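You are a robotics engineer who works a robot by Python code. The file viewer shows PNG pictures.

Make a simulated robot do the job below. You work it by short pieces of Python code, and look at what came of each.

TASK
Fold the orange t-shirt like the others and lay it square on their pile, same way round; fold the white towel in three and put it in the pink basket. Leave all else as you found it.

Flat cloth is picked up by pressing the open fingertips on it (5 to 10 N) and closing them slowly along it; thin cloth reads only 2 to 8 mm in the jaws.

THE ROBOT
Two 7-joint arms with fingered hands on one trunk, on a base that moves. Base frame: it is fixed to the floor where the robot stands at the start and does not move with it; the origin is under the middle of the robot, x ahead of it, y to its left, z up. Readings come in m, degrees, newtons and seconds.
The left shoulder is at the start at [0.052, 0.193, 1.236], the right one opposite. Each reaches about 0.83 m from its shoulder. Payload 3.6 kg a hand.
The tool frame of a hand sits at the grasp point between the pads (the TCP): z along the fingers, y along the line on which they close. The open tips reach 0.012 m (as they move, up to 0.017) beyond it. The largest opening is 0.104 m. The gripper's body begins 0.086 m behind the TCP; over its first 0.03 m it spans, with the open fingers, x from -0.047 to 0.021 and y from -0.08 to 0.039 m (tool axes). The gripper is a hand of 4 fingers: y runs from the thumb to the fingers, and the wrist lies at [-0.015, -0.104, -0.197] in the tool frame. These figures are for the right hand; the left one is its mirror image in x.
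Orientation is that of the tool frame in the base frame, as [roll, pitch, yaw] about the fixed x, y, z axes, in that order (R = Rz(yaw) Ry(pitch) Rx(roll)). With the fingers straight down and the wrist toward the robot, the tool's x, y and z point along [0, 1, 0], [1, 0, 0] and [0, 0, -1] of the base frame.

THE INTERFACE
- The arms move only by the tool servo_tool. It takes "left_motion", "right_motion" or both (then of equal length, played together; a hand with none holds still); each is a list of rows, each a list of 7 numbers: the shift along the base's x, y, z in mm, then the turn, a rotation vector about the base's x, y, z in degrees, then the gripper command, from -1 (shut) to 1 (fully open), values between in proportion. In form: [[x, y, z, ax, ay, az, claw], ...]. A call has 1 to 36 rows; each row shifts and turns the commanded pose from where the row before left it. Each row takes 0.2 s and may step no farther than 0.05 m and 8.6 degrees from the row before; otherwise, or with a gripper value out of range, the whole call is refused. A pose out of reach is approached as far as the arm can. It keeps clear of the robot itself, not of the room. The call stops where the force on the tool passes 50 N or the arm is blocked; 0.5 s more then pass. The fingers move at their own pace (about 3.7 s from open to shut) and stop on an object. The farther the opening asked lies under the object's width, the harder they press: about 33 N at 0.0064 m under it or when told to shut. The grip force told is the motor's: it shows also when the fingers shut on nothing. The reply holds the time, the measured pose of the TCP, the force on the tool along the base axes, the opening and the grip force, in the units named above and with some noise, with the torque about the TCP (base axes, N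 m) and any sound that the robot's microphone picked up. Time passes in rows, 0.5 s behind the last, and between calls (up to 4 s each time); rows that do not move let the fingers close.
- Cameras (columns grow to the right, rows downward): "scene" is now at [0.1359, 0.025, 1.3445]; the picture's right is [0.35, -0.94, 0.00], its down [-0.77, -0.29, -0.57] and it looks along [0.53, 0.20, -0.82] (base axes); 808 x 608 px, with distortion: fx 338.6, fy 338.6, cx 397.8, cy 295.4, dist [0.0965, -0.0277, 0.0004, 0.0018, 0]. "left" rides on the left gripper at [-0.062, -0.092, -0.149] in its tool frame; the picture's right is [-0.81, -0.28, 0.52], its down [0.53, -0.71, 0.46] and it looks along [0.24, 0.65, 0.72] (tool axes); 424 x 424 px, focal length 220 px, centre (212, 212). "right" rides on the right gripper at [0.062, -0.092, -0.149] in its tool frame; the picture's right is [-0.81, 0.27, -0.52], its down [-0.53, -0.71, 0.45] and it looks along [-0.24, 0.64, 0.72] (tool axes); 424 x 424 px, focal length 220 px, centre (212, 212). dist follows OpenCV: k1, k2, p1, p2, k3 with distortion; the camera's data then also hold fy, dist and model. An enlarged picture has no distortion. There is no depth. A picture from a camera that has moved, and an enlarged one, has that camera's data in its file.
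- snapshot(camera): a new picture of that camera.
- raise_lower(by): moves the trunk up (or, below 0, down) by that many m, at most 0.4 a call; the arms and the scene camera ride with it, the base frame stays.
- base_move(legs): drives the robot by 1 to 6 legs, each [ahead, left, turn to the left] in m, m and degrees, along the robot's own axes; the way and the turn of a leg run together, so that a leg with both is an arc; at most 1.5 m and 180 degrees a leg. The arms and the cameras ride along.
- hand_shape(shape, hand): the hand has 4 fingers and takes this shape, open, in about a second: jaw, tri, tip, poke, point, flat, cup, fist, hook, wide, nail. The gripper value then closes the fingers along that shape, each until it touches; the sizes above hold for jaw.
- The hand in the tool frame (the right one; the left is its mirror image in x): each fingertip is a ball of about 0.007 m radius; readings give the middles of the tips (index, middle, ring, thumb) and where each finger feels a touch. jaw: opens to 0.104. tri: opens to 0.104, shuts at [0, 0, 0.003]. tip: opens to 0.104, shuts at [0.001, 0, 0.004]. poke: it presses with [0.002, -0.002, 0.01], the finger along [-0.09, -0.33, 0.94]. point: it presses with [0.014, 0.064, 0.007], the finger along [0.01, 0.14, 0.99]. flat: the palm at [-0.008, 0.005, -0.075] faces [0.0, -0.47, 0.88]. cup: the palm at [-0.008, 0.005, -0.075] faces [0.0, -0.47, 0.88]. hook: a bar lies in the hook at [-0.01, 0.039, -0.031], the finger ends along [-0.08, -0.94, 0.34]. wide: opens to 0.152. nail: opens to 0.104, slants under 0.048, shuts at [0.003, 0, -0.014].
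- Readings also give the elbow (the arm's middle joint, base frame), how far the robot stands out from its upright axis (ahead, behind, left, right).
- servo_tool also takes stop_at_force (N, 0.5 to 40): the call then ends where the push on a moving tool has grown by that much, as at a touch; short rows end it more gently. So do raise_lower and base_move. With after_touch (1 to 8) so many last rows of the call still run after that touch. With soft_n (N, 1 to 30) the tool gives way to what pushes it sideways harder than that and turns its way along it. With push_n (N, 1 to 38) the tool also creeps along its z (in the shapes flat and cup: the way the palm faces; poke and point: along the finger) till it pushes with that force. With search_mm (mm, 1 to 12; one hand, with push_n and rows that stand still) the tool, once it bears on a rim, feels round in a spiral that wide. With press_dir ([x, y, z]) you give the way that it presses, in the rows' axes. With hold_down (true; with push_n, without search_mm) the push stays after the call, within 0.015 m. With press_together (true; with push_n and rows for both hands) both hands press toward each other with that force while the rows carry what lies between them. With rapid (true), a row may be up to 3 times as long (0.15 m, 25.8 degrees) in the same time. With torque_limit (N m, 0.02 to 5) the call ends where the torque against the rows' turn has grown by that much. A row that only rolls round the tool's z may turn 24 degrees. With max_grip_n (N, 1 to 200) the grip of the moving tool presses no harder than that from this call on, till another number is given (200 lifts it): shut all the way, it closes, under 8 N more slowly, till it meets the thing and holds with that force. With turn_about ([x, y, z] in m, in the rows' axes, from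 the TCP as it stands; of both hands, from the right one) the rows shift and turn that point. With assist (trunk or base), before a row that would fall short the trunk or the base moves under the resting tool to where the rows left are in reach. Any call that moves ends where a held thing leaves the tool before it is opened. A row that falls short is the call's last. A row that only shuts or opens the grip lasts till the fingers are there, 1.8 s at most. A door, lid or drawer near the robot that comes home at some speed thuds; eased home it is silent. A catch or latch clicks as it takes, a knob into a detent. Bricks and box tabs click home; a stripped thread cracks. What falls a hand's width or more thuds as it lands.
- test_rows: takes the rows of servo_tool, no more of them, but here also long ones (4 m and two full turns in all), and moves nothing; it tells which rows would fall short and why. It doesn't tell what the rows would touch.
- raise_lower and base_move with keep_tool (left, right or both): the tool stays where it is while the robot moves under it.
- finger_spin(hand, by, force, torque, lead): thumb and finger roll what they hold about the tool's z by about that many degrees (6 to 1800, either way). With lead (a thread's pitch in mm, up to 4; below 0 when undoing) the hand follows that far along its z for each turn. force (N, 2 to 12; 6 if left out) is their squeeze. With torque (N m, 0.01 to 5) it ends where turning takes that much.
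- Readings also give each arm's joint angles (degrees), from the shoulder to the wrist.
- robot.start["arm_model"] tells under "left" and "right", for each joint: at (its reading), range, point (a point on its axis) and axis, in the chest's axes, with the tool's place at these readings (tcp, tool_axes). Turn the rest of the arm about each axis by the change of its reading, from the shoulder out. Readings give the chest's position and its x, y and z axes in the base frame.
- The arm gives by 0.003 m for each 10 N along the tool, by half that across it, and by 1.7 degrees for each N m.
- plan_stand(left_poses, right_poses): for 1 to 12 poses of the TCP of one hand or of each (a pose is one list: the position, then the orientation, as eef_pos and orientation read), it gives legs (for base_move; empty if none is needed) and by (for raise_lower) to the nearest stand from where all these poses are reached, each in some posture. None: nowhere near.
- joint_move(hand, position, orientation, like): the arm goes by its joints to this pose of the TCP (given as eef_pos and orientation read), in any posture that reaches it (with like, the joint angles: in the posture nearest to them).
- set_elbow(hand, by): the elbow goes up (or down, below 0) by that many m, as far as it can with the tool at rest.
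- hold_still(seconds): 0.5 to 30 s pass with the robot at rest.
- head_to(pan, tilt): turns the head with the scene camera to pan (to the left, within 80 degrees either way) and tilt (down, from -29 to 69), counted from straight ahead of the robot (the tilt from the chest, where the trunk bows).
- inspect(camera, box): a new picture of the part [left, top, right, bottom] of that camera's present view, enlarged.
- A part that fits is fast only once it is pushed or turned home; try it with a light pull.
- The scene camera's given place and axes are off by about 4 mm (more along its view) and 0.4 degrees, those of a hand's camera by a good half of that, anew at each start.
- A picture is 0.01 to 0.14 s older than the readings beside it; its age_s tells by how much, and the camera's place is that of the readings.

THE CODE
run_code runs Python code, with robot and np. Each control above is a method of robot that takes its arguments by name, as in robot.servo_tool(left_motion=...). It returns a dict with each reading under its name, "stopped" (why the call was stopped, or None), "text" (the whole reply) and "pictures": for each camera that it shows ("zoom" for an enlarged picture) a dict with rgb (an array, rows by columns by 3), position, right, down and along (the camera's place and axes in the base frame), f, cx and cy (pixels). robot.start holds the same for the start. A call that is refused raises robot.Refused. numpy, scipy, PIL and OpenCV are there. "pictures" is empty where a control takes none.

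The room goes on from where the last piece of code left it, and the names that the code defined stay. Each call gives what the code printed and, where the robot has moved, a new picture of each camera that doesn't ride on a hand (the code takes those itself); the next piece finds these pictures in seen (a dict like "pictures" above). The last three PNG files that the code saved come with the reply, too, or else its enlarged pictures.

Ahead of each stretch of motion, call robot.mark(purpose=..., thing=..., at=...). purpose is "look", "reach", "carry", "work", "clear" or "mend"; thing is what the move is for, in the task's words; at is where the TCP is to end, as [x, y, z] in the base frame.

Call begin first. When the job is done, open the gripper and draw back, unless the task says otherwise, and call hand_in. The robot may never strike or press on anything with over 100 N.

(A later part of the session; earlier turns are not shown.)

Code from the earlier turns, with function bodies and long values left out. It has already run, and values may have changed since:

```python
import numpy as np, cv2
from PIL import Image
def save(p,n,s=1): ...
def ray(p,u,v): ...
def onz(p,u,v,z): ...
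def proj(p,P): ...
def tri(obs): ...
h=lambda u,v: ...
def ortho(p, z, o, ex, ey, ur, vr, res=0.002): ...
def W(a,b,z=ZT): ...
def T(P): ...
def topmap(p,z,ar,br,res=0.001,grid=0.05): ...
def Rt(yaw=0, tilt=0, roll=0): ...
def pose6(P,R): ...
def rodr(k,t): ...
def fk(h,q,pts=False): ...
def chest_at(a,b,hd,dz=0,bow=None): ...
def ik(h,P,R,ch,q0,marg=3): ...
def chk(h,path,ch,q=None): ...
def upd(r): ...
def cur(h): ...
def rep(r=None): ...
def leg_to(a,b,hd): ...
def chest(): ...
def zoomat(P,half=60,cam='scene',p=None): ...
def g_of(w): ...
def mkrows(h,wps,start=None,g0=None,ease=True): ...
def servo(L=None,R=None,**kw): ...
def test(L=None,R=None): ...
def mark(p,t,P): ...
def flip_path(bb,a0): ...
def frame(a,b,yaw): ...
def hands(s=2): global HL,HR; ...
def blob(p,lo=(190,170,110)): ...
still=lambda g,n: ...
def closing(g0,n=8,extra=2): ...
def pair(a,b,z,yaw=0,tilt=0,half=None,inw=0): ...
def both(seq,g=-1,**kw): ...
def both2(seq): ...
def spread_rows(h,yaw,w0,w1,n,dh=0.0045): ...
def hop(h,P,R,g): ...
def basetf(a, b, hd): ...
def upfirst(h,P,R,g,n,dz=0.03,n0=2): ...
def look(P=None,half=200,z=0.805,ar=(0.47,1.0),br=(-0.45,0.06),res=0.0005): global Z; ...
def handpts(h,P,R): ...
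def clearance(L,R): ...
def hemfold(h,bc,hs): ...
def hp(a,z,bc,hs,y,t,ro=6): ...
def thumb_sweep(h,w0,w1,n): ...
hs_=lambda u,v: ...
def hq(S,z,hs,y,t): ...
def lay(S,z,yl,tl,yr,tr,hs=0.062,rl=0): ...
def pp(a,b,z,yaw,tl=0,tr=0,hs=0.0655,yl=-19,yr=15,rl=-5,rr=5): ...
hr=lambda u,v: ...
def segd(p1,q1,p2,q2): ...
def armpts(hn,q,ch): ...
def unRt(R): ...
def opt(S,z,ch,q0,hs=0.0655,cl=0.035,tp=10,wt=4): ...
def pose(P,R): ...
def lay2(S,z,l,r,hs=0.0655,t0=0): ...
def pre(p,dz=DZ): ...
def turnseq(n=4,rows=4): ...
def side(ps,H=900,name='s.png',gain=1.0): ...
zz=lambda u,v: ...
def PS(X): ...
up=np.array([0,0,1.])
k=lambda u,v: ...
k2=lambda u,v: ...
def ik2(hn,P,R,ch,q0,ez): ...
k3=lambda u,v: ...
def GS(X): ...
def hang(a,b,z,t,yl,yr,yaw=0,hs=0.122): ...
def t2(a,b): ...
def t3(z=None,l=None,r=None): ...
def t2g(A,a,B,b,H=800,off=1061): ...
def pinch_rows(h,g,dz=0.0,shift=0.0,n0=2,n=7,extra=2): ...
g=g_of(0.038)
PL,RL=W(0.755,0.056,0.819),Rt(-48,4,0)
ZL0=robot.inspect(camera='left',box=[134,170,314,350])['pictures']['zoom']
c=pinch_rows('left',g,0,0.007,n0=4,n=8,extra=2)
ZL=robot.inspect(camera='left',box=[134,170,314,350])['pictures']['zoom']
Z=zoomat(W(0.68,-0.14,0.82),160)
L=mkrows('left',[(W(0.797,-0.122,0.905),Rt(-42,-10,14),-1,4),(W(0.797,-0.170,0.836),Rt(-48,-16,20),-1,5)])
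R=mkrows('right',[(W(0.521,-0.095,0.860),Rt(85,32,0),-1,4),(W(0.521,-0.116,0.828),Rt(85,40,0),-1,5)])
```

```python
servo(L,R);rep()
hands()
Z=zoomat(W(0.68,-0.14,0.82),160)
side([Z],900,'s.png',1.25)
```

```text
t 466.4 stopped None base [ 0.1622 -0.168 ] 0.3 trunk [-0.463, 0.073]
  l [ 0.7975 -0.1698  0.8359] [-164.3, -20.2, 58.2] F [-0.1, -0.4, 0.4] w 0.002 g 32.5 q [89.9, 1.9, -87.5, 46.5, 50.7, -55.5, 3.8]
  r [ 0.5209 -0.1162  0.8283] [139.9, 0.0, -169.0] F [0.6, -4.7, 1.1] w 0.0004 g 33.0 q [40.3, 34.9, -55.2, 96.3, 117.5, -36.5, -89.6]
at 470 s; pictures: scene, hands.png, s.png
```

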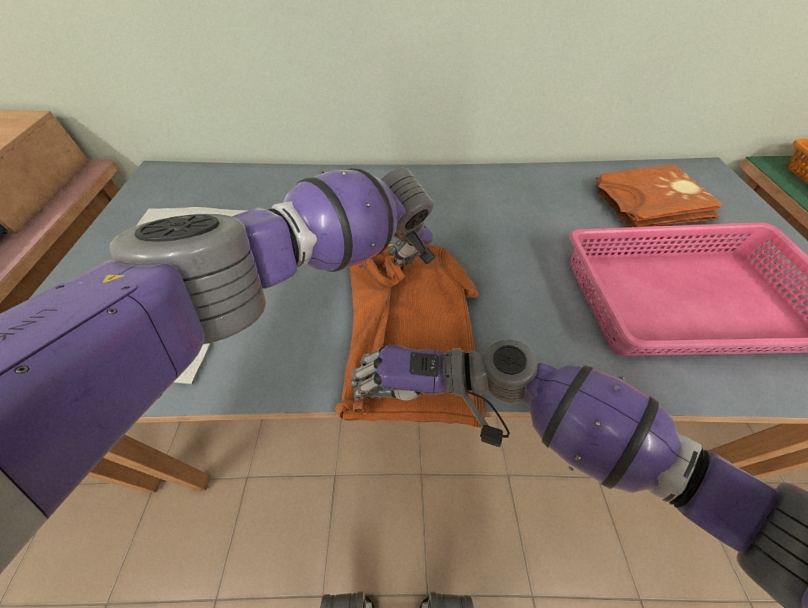

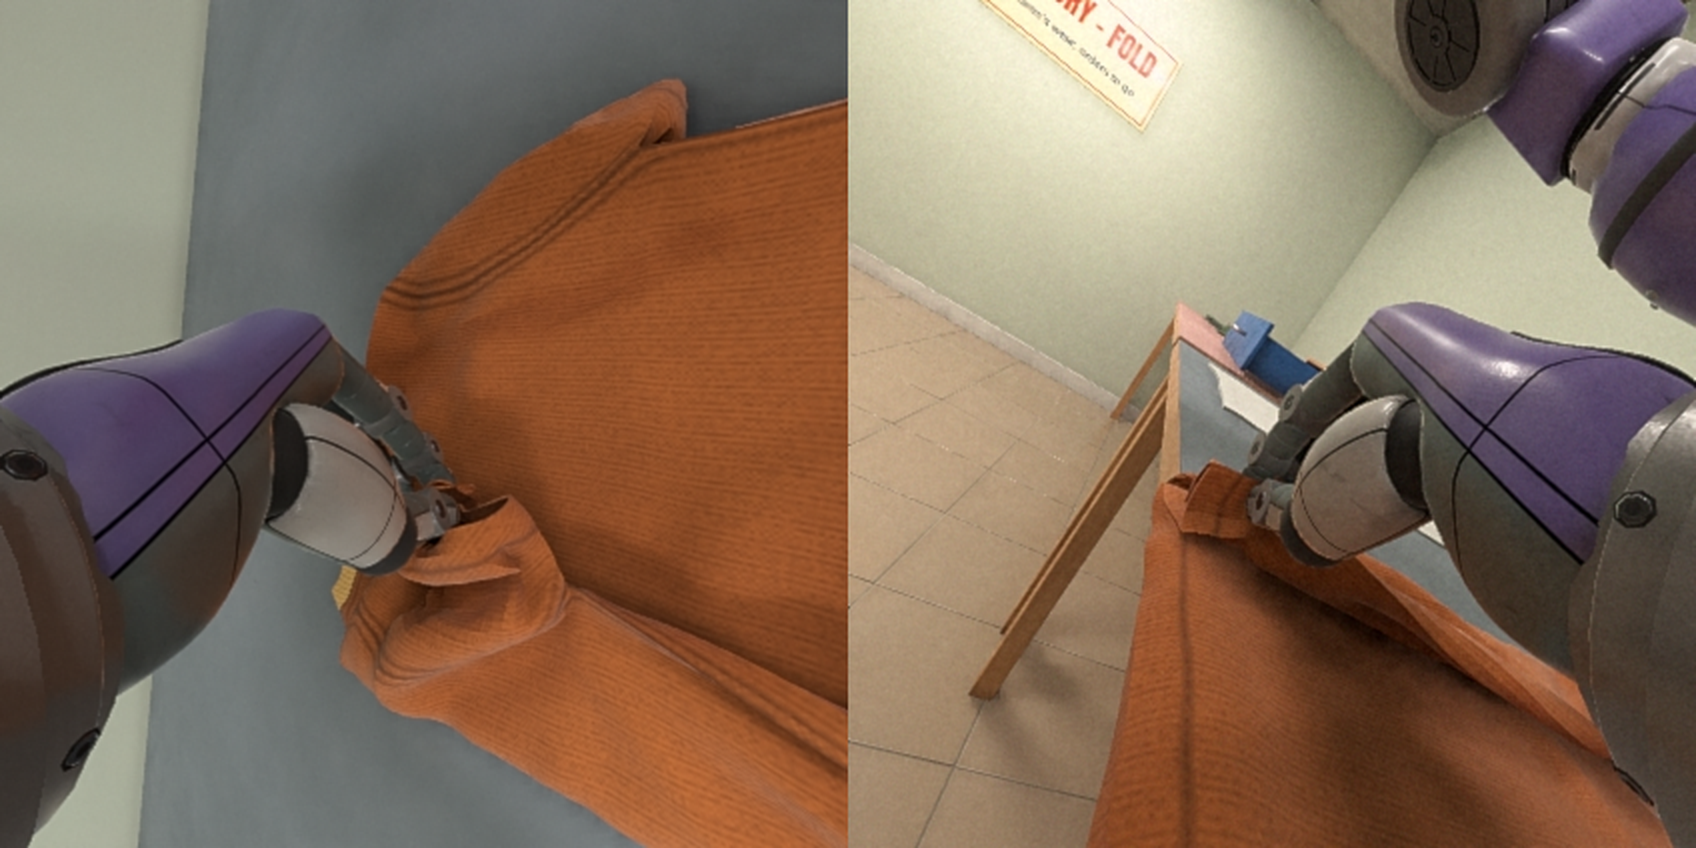

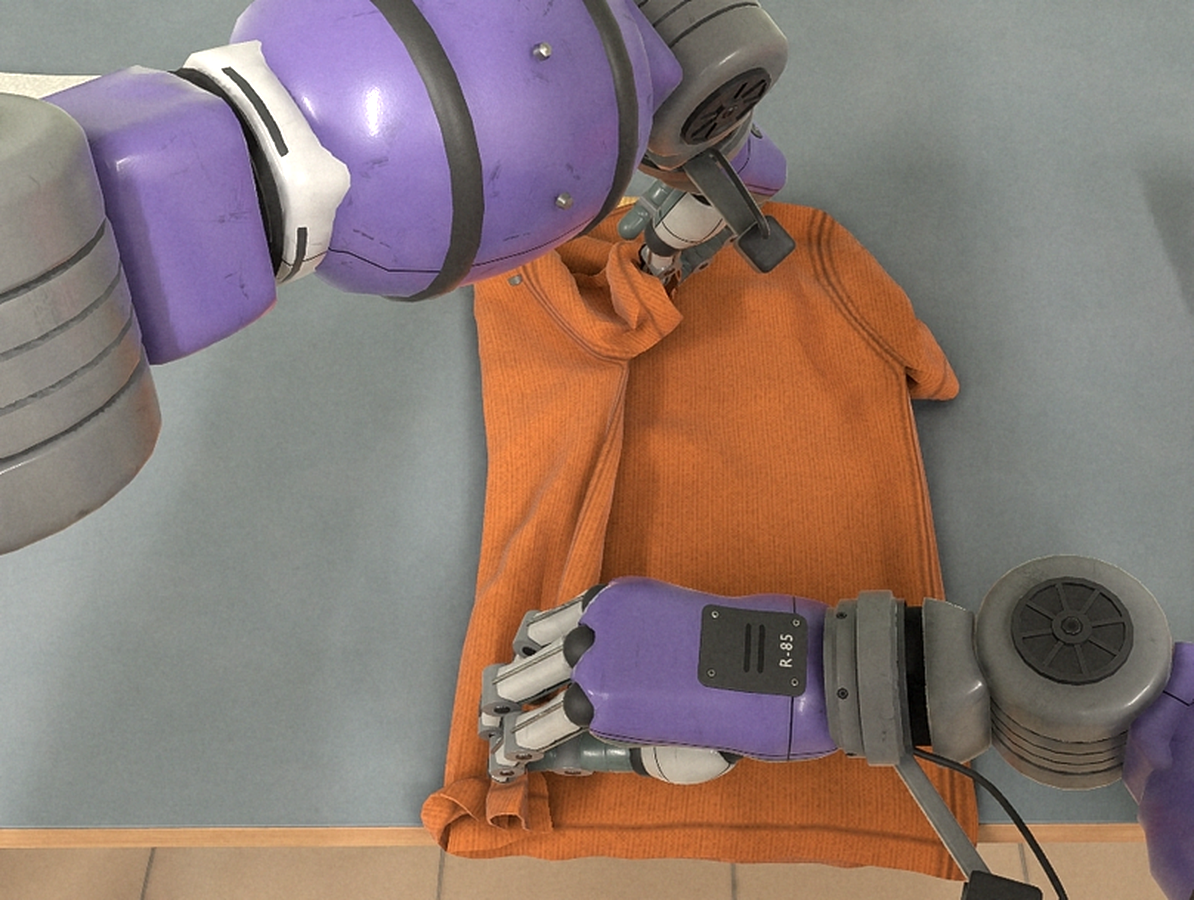

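```python
im=topmap(Z,0.812,(0.44,0.93),(-0.40,0.05),0.0005)
Image.fromarray(np.clip(im*1.25,0,255).astype(np.uint8)).save('top.png')
Zs=zoomat(W(0.52,-0.11,0.82),45)
ZR=robot.inspect(camera='right',box=[140,200,260,320])['pictures']['zoom']
side([Zs,ZR],800,'s.png',1.3)
```

```text
at 475 s; pictures: top.png, s.png
```

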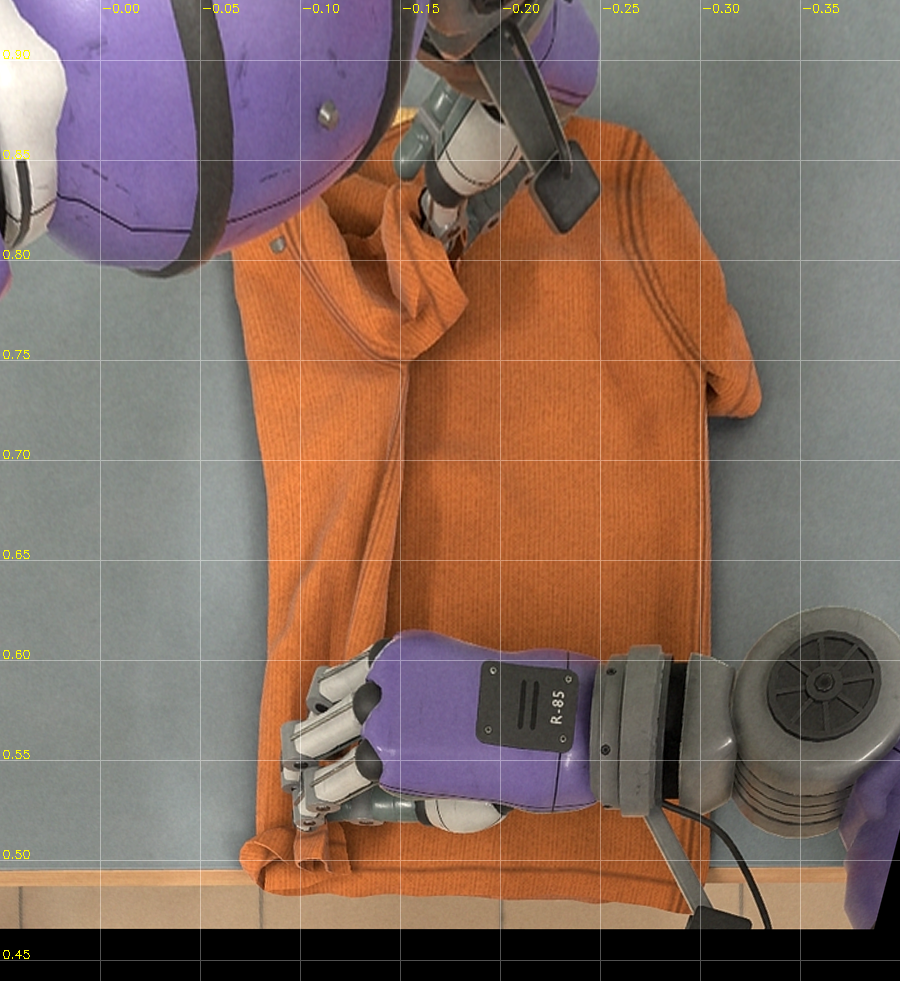

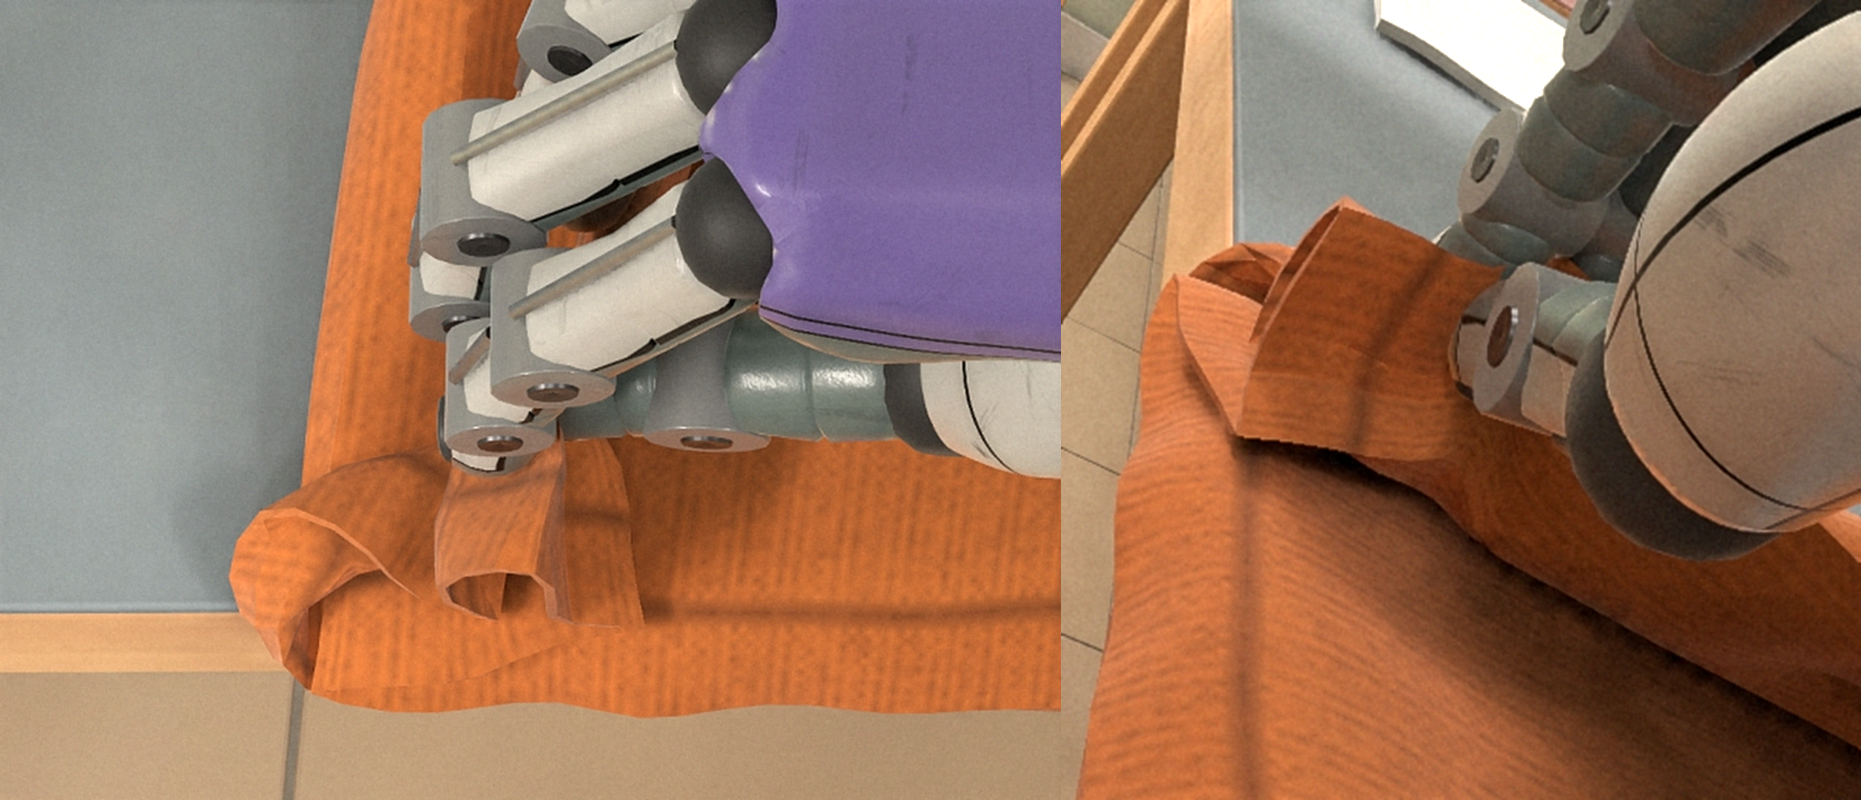

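```python
L=mkrows('left',[(W(0.792,-0.11,0.885),Rt(-44,-10,14),-1,3),(W(0.785,-0.01,0.885),Rt(-40,-3,8),-1,4),(W(0.79,-0.075,0.89),Rt(-42,-8,12),-1,4),(W(0.795,-0.143,0.836),Rt(-48,-16,20),-1,5)])
R=mkrows('right',[(W(0.521,-0.08,0.852),Rt(85,32,0),-1,3),(W(0.521,-0.025,0.84),Rt(85,22,0),-1,4),(W(0.521,-0.065,0.845),Rt(85,32,0),-1,4),(W(0.521,-0.107,0.828),Rt(85,44,0),-1,5)])
mark('mend','orange t-shirt',W(0.521,-0.107,0.828))
servo(L,R);rep()
hands()
Z=zoomat(W(0.68,-0.14,0.82),160)
im=topmap(Z,0.812,(0.44,0.93),(-0.40,0.05),0.0005)
Image.fromarray(np.clip(im*1.25,0,255).astype(np.uint8)).save('top.png')
Zs=zoomat(W(0.52,-0.11,0.82),45)
ZR=robot.inspect(camera='right',box=[140,200,260,320])['pictures']['zoom']
side([Zs,ZR],800,'s.png',1.3)
```

```text
t 479.2 stopped None base [ 0.1622 -0.1681] 0.3 trunk [-0.463, 0.073]
  l [ 0.7946 -0.1433  0.8363] [-163.6, -19.8, 57.4] F [-0.3, -0.3, 0.2] w 0.002 g 33.5 q [89.7, 7.1, -86.8, 52.1, 51.0, -56.7, 3.0]
  r [ 0.5209 -0.1069  0.8281] [136.0, 0.0, -169.2] F [0.9, -4.8, 0.6] w 0.0002 g 32.8 q [38.8, 32.6, -53.9, 93.4, 123.1, -38.0, -96.6]
at 479 s; pictures: scene, hands.png, top.png, s.png
```

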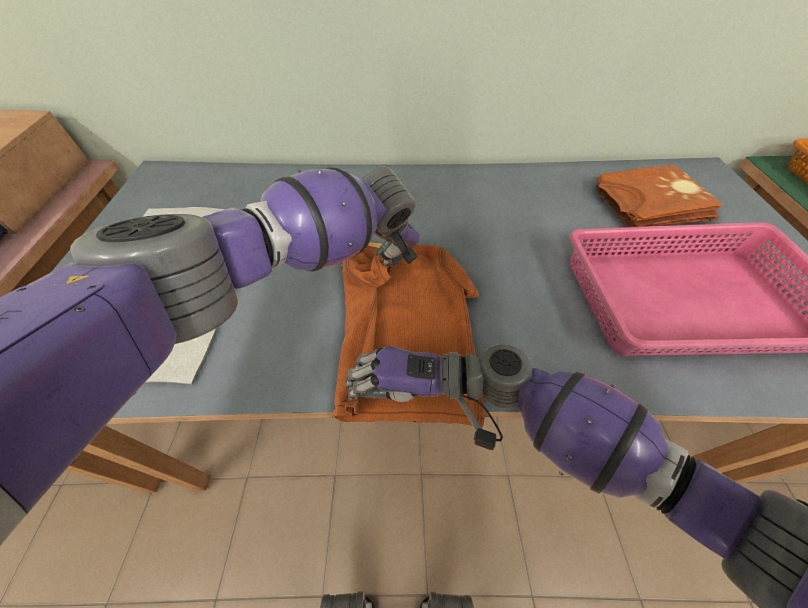

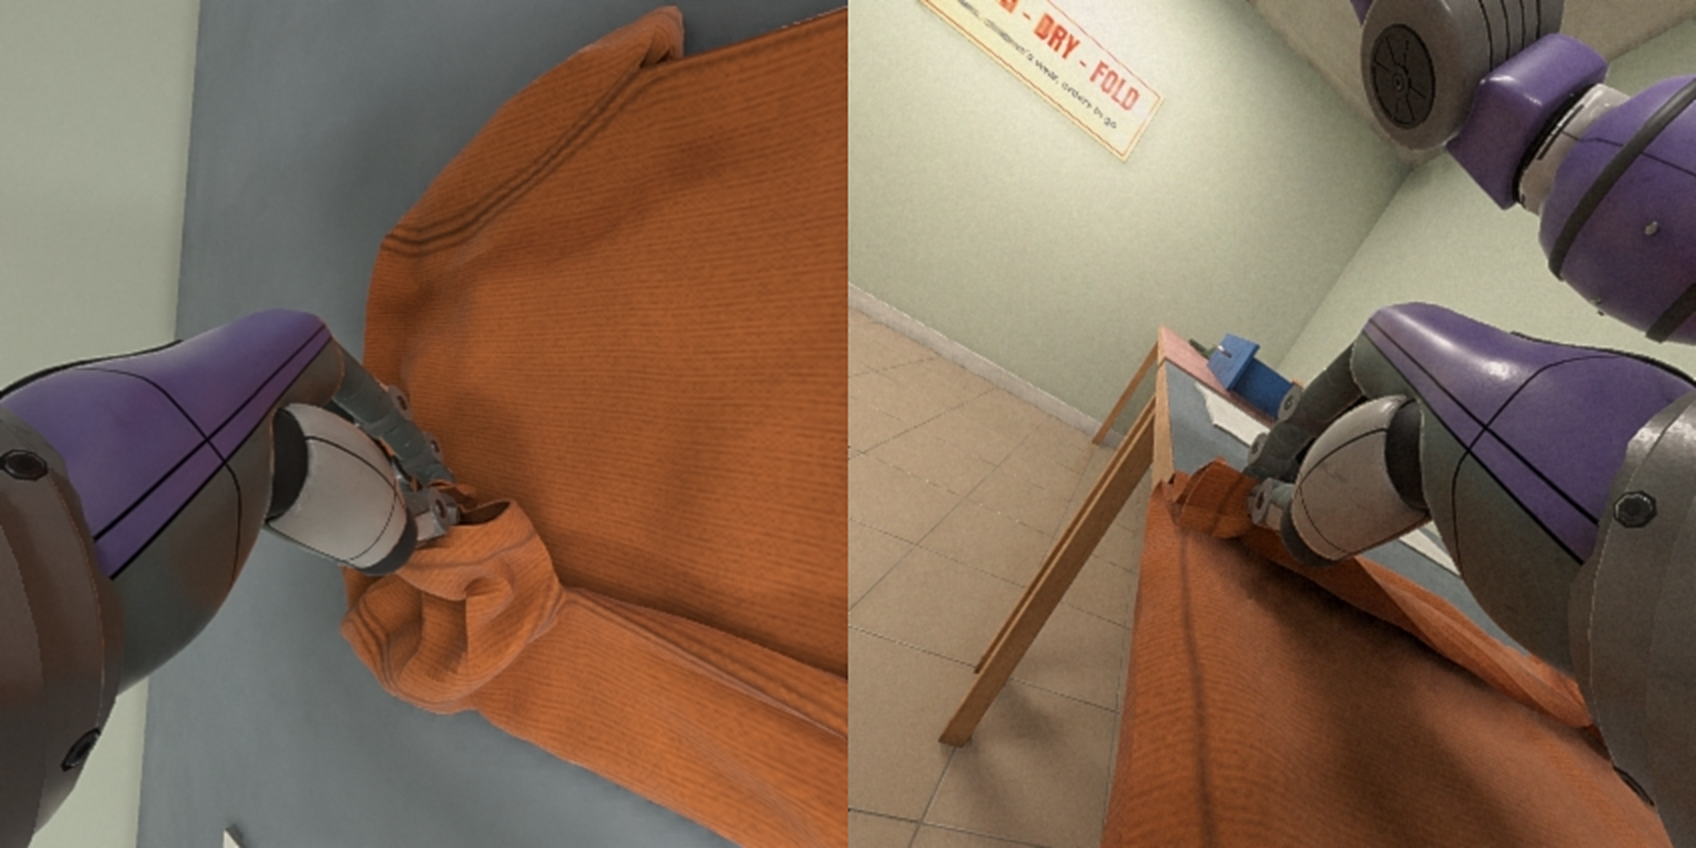

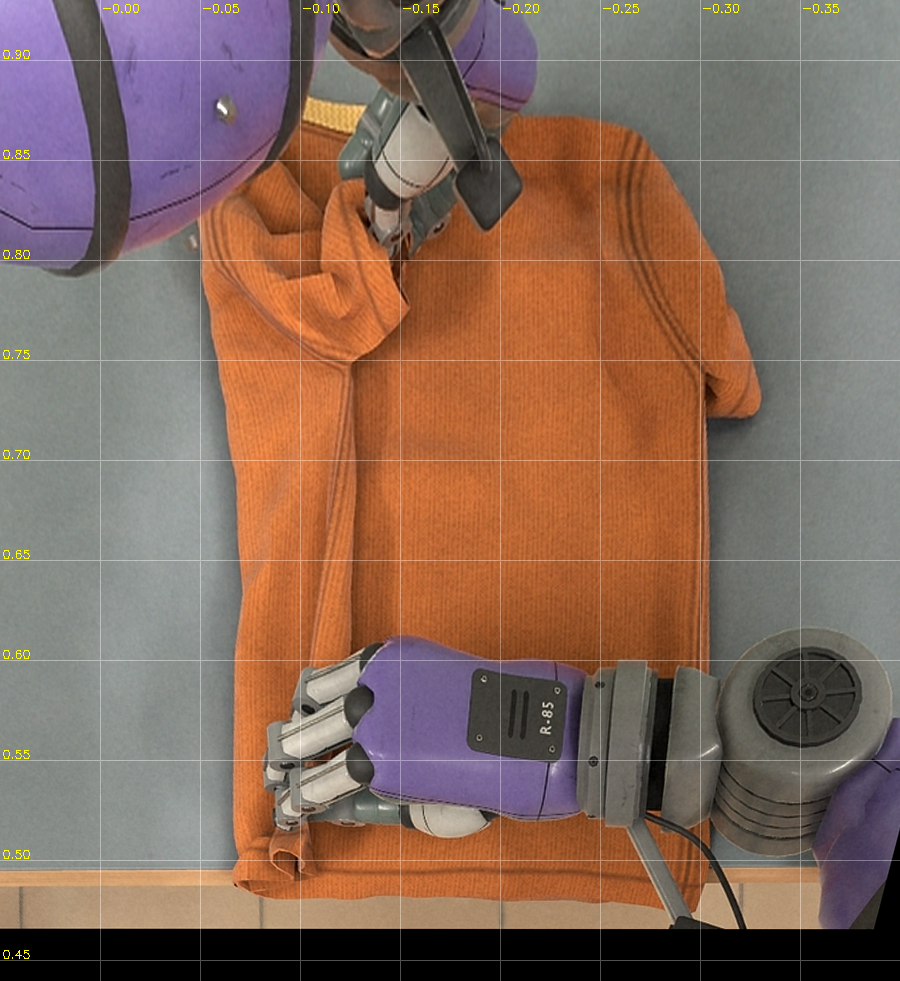

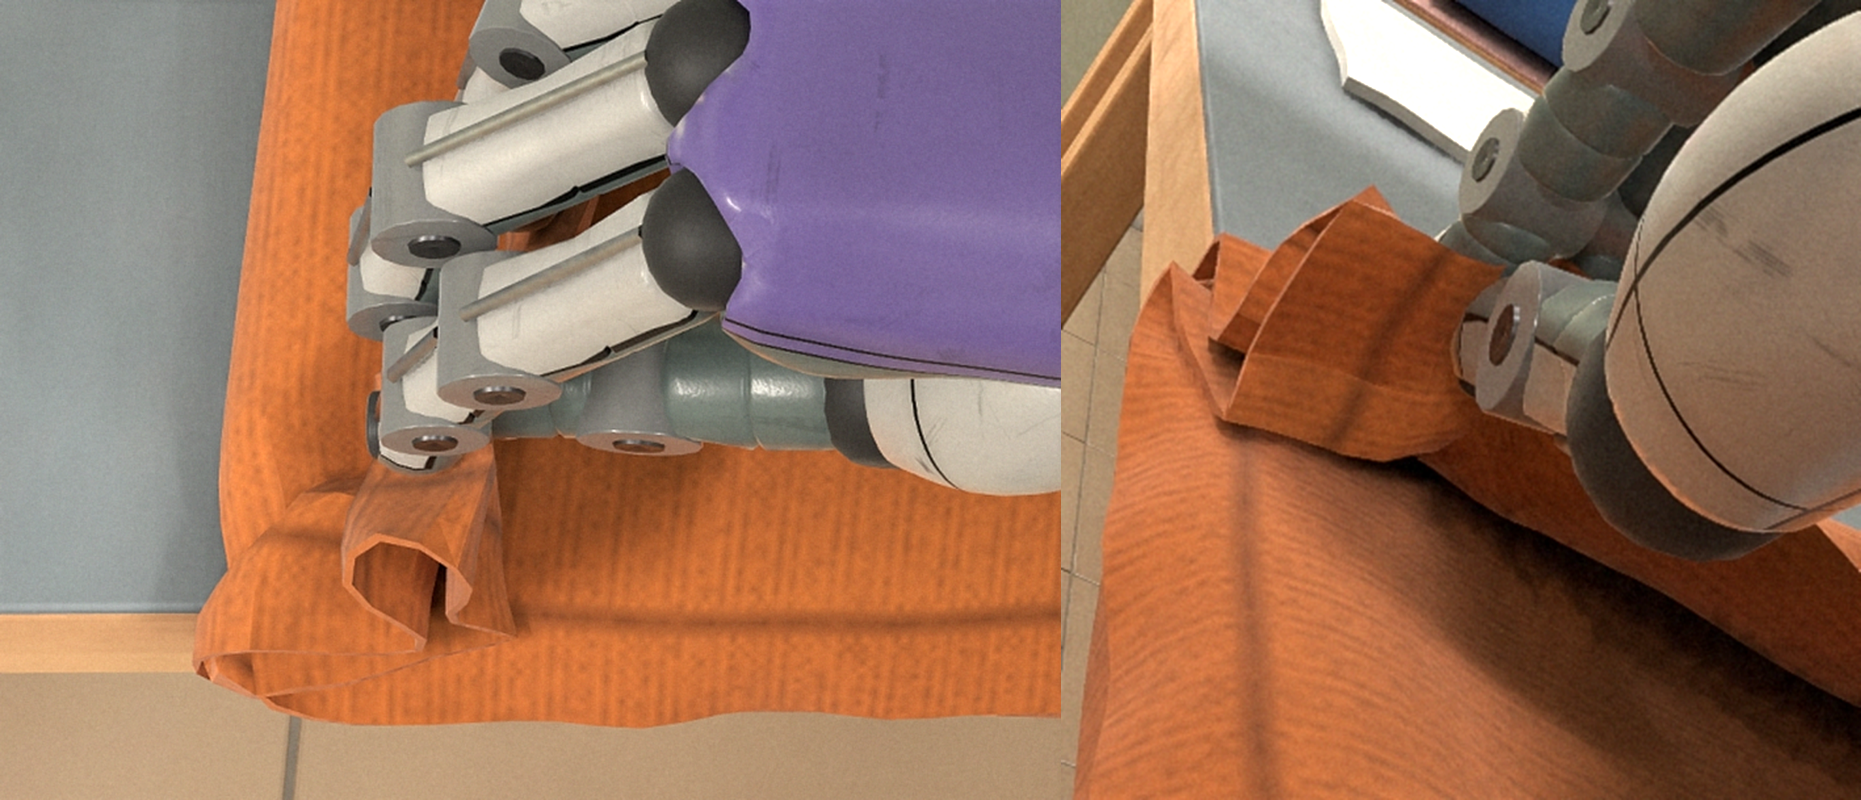

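```python
def tipP(P,R,w,who='f'):
    sep=w+0.0145;return P-R@np.array([0,(sep/2 if who=='f' else -sep/2),0.004])
L=mkrows('left',[(W(0.778,-0.174,0.833),Rt(-58,-16,20),-1,4)])
R=mkrows('right',[(W(0.520,-0.119,0.827),Rt(85,40,0),-1,4)])
mark('work','orange t-shirt',W(0.52,-0.15,0.83))
servo(L,R)
w=0.022;g=g_of(w)
Ra,Rb,Rc_=Rt(85,28,0),Rt(85,8,0),Rt(85,0,0)
R=mkrows('right',[(tipP(W(0.520,-0.108,0.826),Ra,w),Ra,g,3),(tipP(W(0.518,-0.112,0.823),Rb,w),Rb,g,3),(tipP(W(0.515,-0.142,0.823),Rc_,w),Rc_,g,4),(W(0.53,-0.185,0.875),Rc_,g,3)],g0=g)
La=Rt(-62,-8,14);Lb=Rt(-64,6,10)
L=mkrows('left',[(tipP(W(0.773,-0.162,0.834),La,w,'t'),La,g,3),(tipP(W(0.773,-0.164,0.832),Lb,w,'t'),Lb,g,3),(tipP(W(0.773,-0.195,0.830),Lb,w,'t'),Lb,g,4),(W(0.775,-0.225,0.885),Lb,g,3)],g0=g)
print(clearance(L,R));test(L,R)
Z=zoomat(W(0.68,-0.14,0.82),160);side([Z],900,'s.png',1.25)
```

```text
[0.093 0.096 0.097 0.093 0.087 0.083 0.083 0.083 0.082 0.079 0.073 0.067 0.063]
every row is in reach
left fingertips at the last pose, as now bent (base frame): [[0.81, -0.017, 0.88], [0.819, -0.002, 0.885], [0.83, 0.012, 0.891], [0.804, -0.004, 0.884]]
right fingertips at the last pose, as now bent (base frame): [[0.55, -0.026, 0.871], [0.565, -0.023, 0.87], [0.587, -0.026, 0.875], [0.558, -0.031, 0.876]]
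at 481 s; pictures: scene, s.png
```

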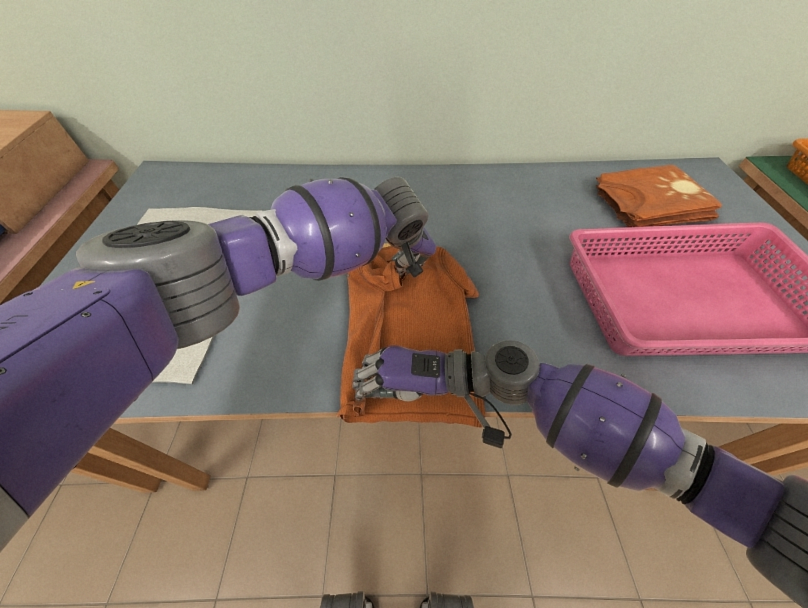

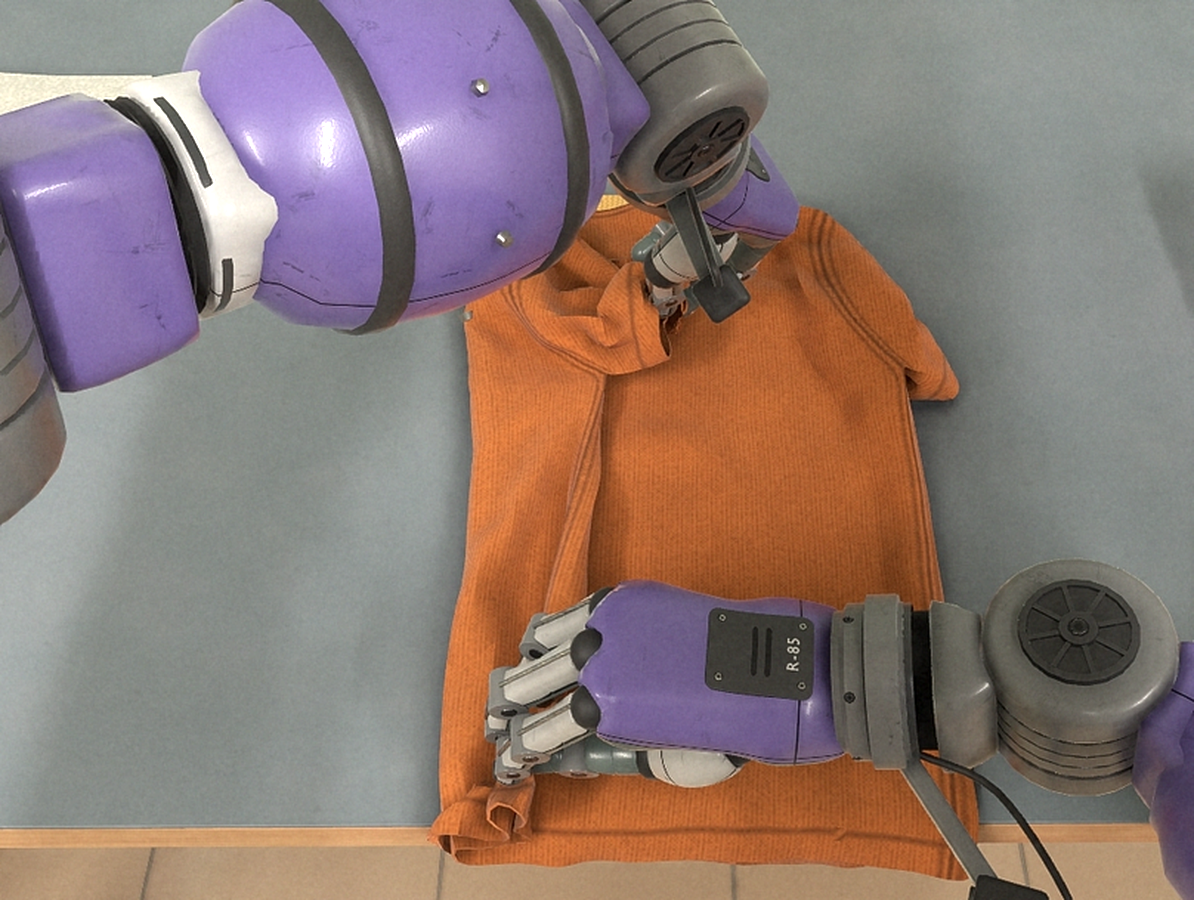

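```python
mark('clear','orange t-shirt',W(0.53,-0.185,0.875))
servo(L,R);rep()
hands()
Z=zoomat(W(0.68,-0.14,0.82),160);side([Z],900,'s.png',1.25)
```

```text
t 483.9 stopped None base [ 0.1622 -0.1681] 0.3 trunk [-0.463, 0.073]
  l [ 0.7751 -0.2243  0.8858] [174.0, -10.2, 41.8] F [0.2, -0.2, -0.1] w 0.023 g 0.0 q [87.1, 15.6, -79.1, 66.3, 70.8, -40.2, -20.4]
  r [ 0.5293 -0.1842  0.8753] [180.0, -0.3, -168.8] F [-0.4, -0.3, -0.3] w 0.0215 g 0.0 q [77.8, 43.3, -81.7, 116.4, 72.0, -51.4, -17.2]
at 484 s; pictures: scene, hands.png, s.png
```

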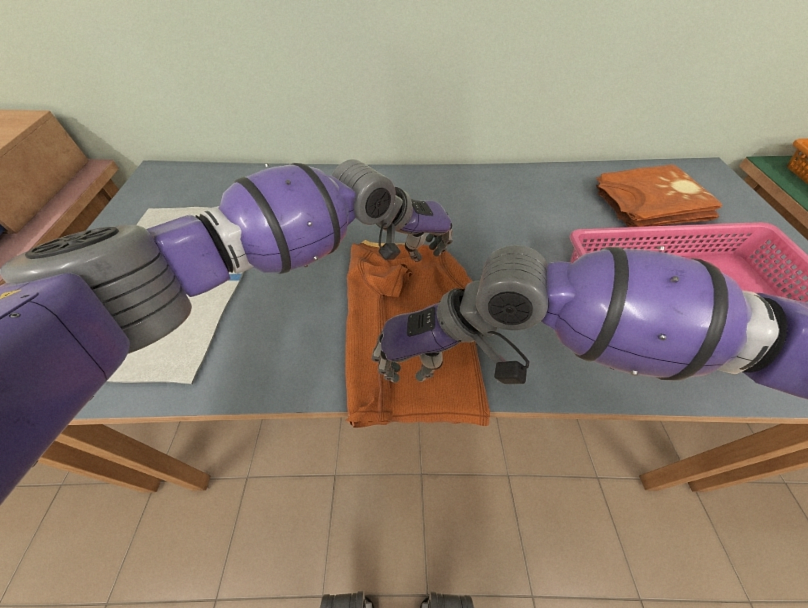

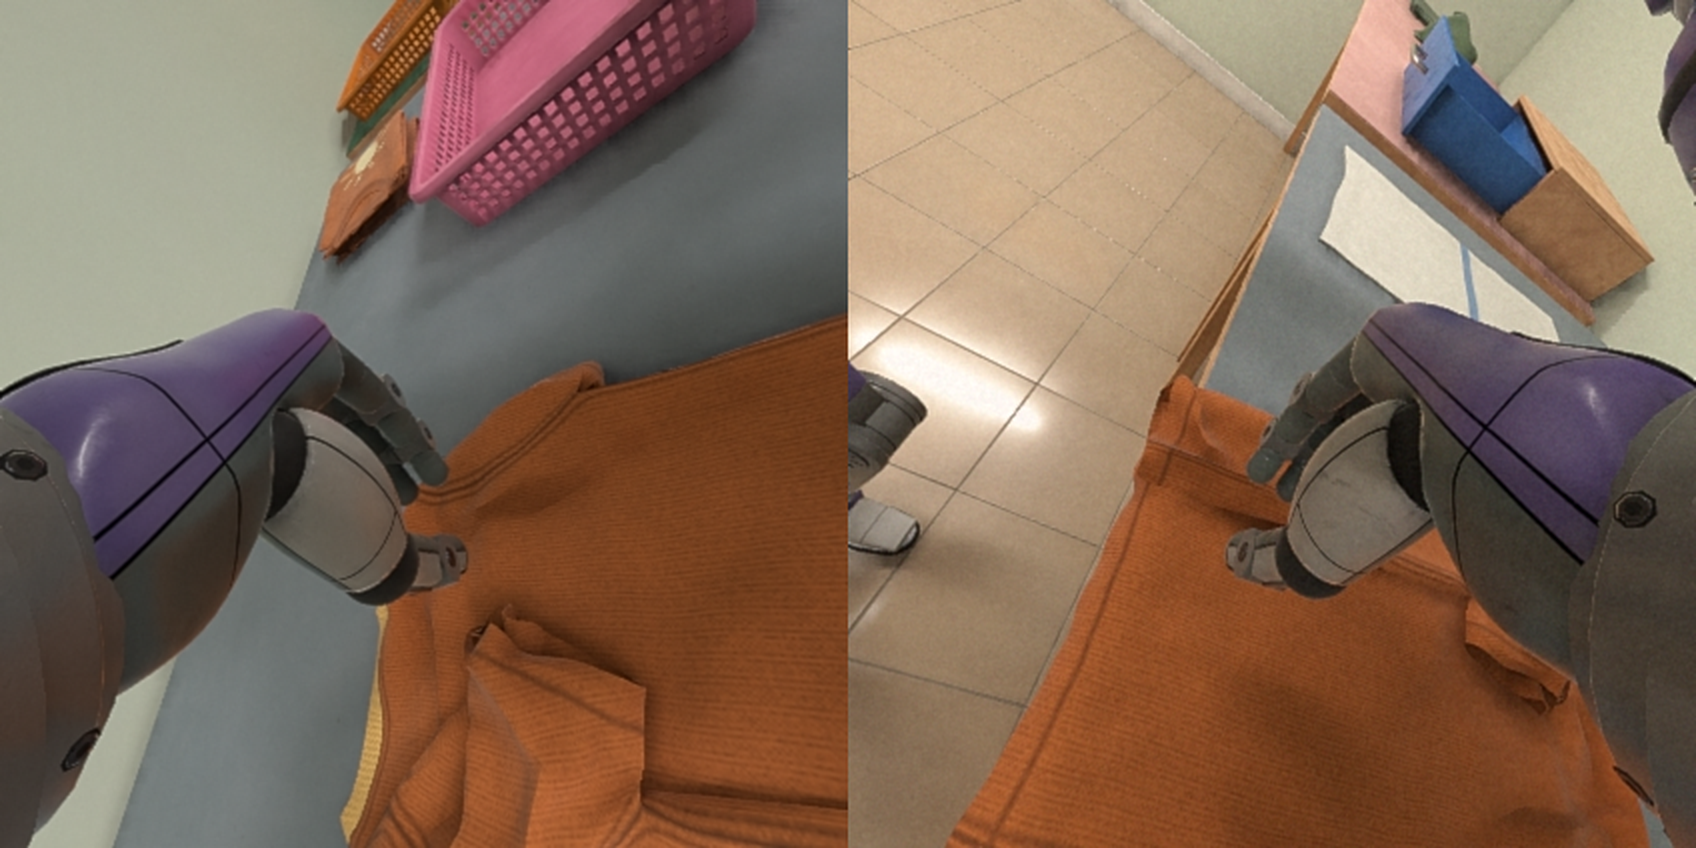

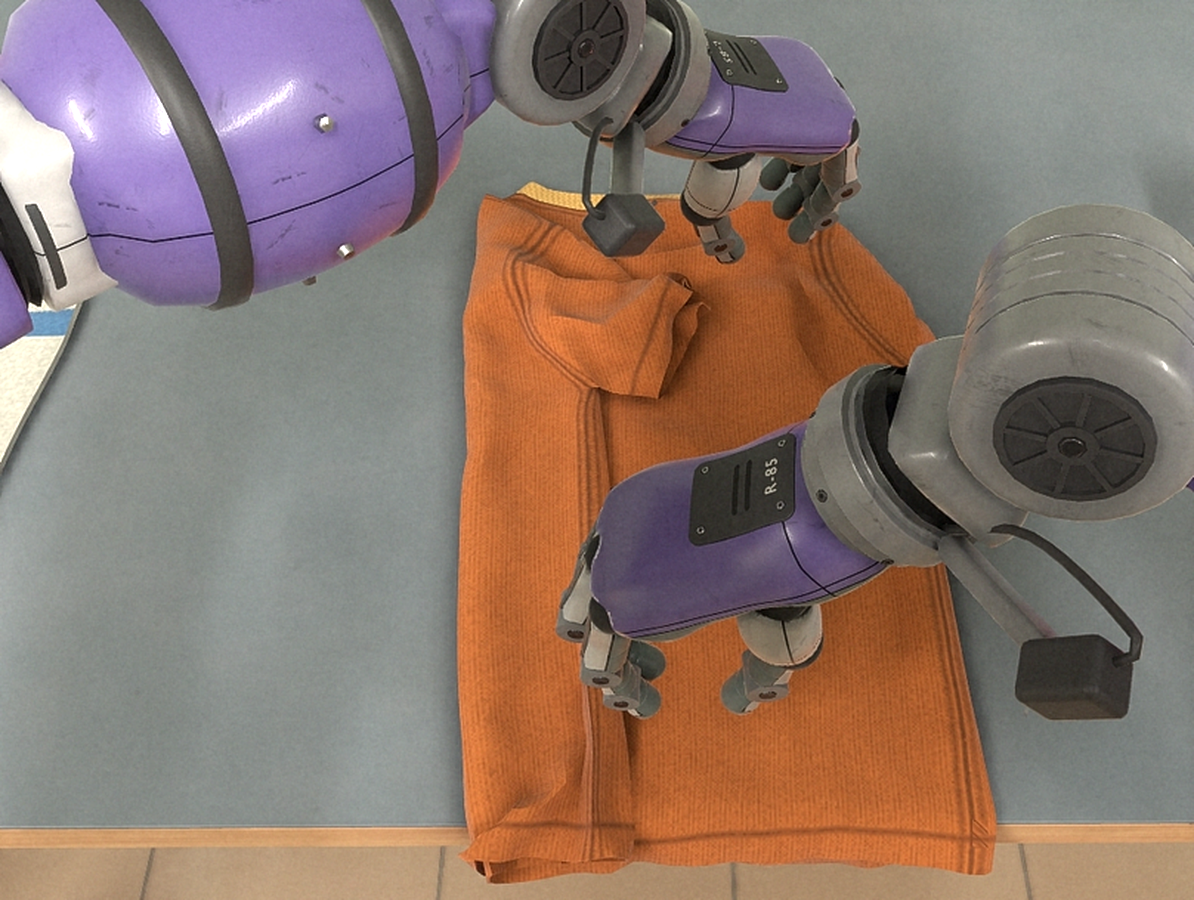

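```python
g=g_of(0.032)
R=mkrows('right',[(W(0.58,-0.36,0.91),Rt(70,6,0),g,6),(W(0.73,-0.42,0.91),Rt(52,6,-2),g,5),(W(0.765,-0.385,0.885),Rt(48,4,-2),g,4)])
L=mkrows('left',[(W(0.70,-0.16,0.915),Rt(-70,6,6),g,4),(W(0.56,-0.19,0.91),Rt(-80,5,2),g,5),(W(0.528,-0.295,0.87),Rt(-85,4,0),g,6)])
print(clearance(L,R));test(L,R)
```

```text
[0.077 0.115 0.136 0.131 0.124 0.114 0.114 0.135 0.161 0.181 0.186 0.176 0.157 0.139 0.127]
every row is in reach
left fingertips at the last pose, as now bent (base frame): [[0.589, -0.159, 0.867], [0.605, -0.153, 0.867], [0.622, -0.147, 0.871], [0.582, -0.122, 0.865]]
right fingertips at the last pose, as now bent (base frame): [[0.845, -0.141, 0.881], [0.859, -0.15, 0.882], [0.874, -0.156, 0.887], [0.833, -0.178, 0.88]]
at 484 s; pictures: scene
```

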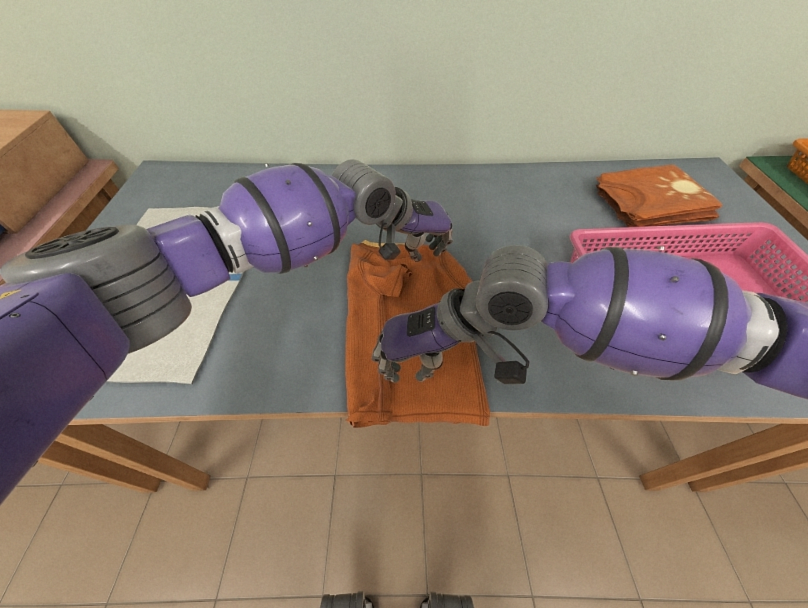

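```python
mark('reach','orange t-shirt',W(0.765,-0.32,0.82))
servo(L,R);rep()
hands()
Z=zoomat(W(0.68,-0.18,0.82),160)
im=topmap(Z,0.812,(0.44,0.93),(-0.42,0.0),0.0005)
Image.fromarray(np.clip(im*1.25,0,255).astype(np.uint8)).save('top.png')
Zs=zoomat(W(0.79,-0.30,0.81),50)
ZR=robot.inspect(camera='right',box=[60,140,230,310])['pictures']['zoom']
side([Zs,ZR],800,'s.png',1.35)
```

```text
t 487.3 stopped None base [ 0.1622 -0.1681] 0.3 trunk [-0.463, 0.073]
  l [ 0.528  -0.2956  0.8694] [175.9, 0.5, 20.7] F [0.3, -0.3, 0.4] w 0.0318 g 0.1 q [77.4, 20.4, -84.3, 103.9, 61.1, -50.1, -4.6]
  r [ 0.7655 -0.3857  0.8844] [176.3, 2.1, 154.0] F [-0.4, -0.6, -0.2] w 0.0304 g 0.1 q [83.4, 47.0, -74.0, 72.9, 93.6, -42.8, -34.5]
at 487 s; pictures: scene, hands.png, top.png, s.png
```

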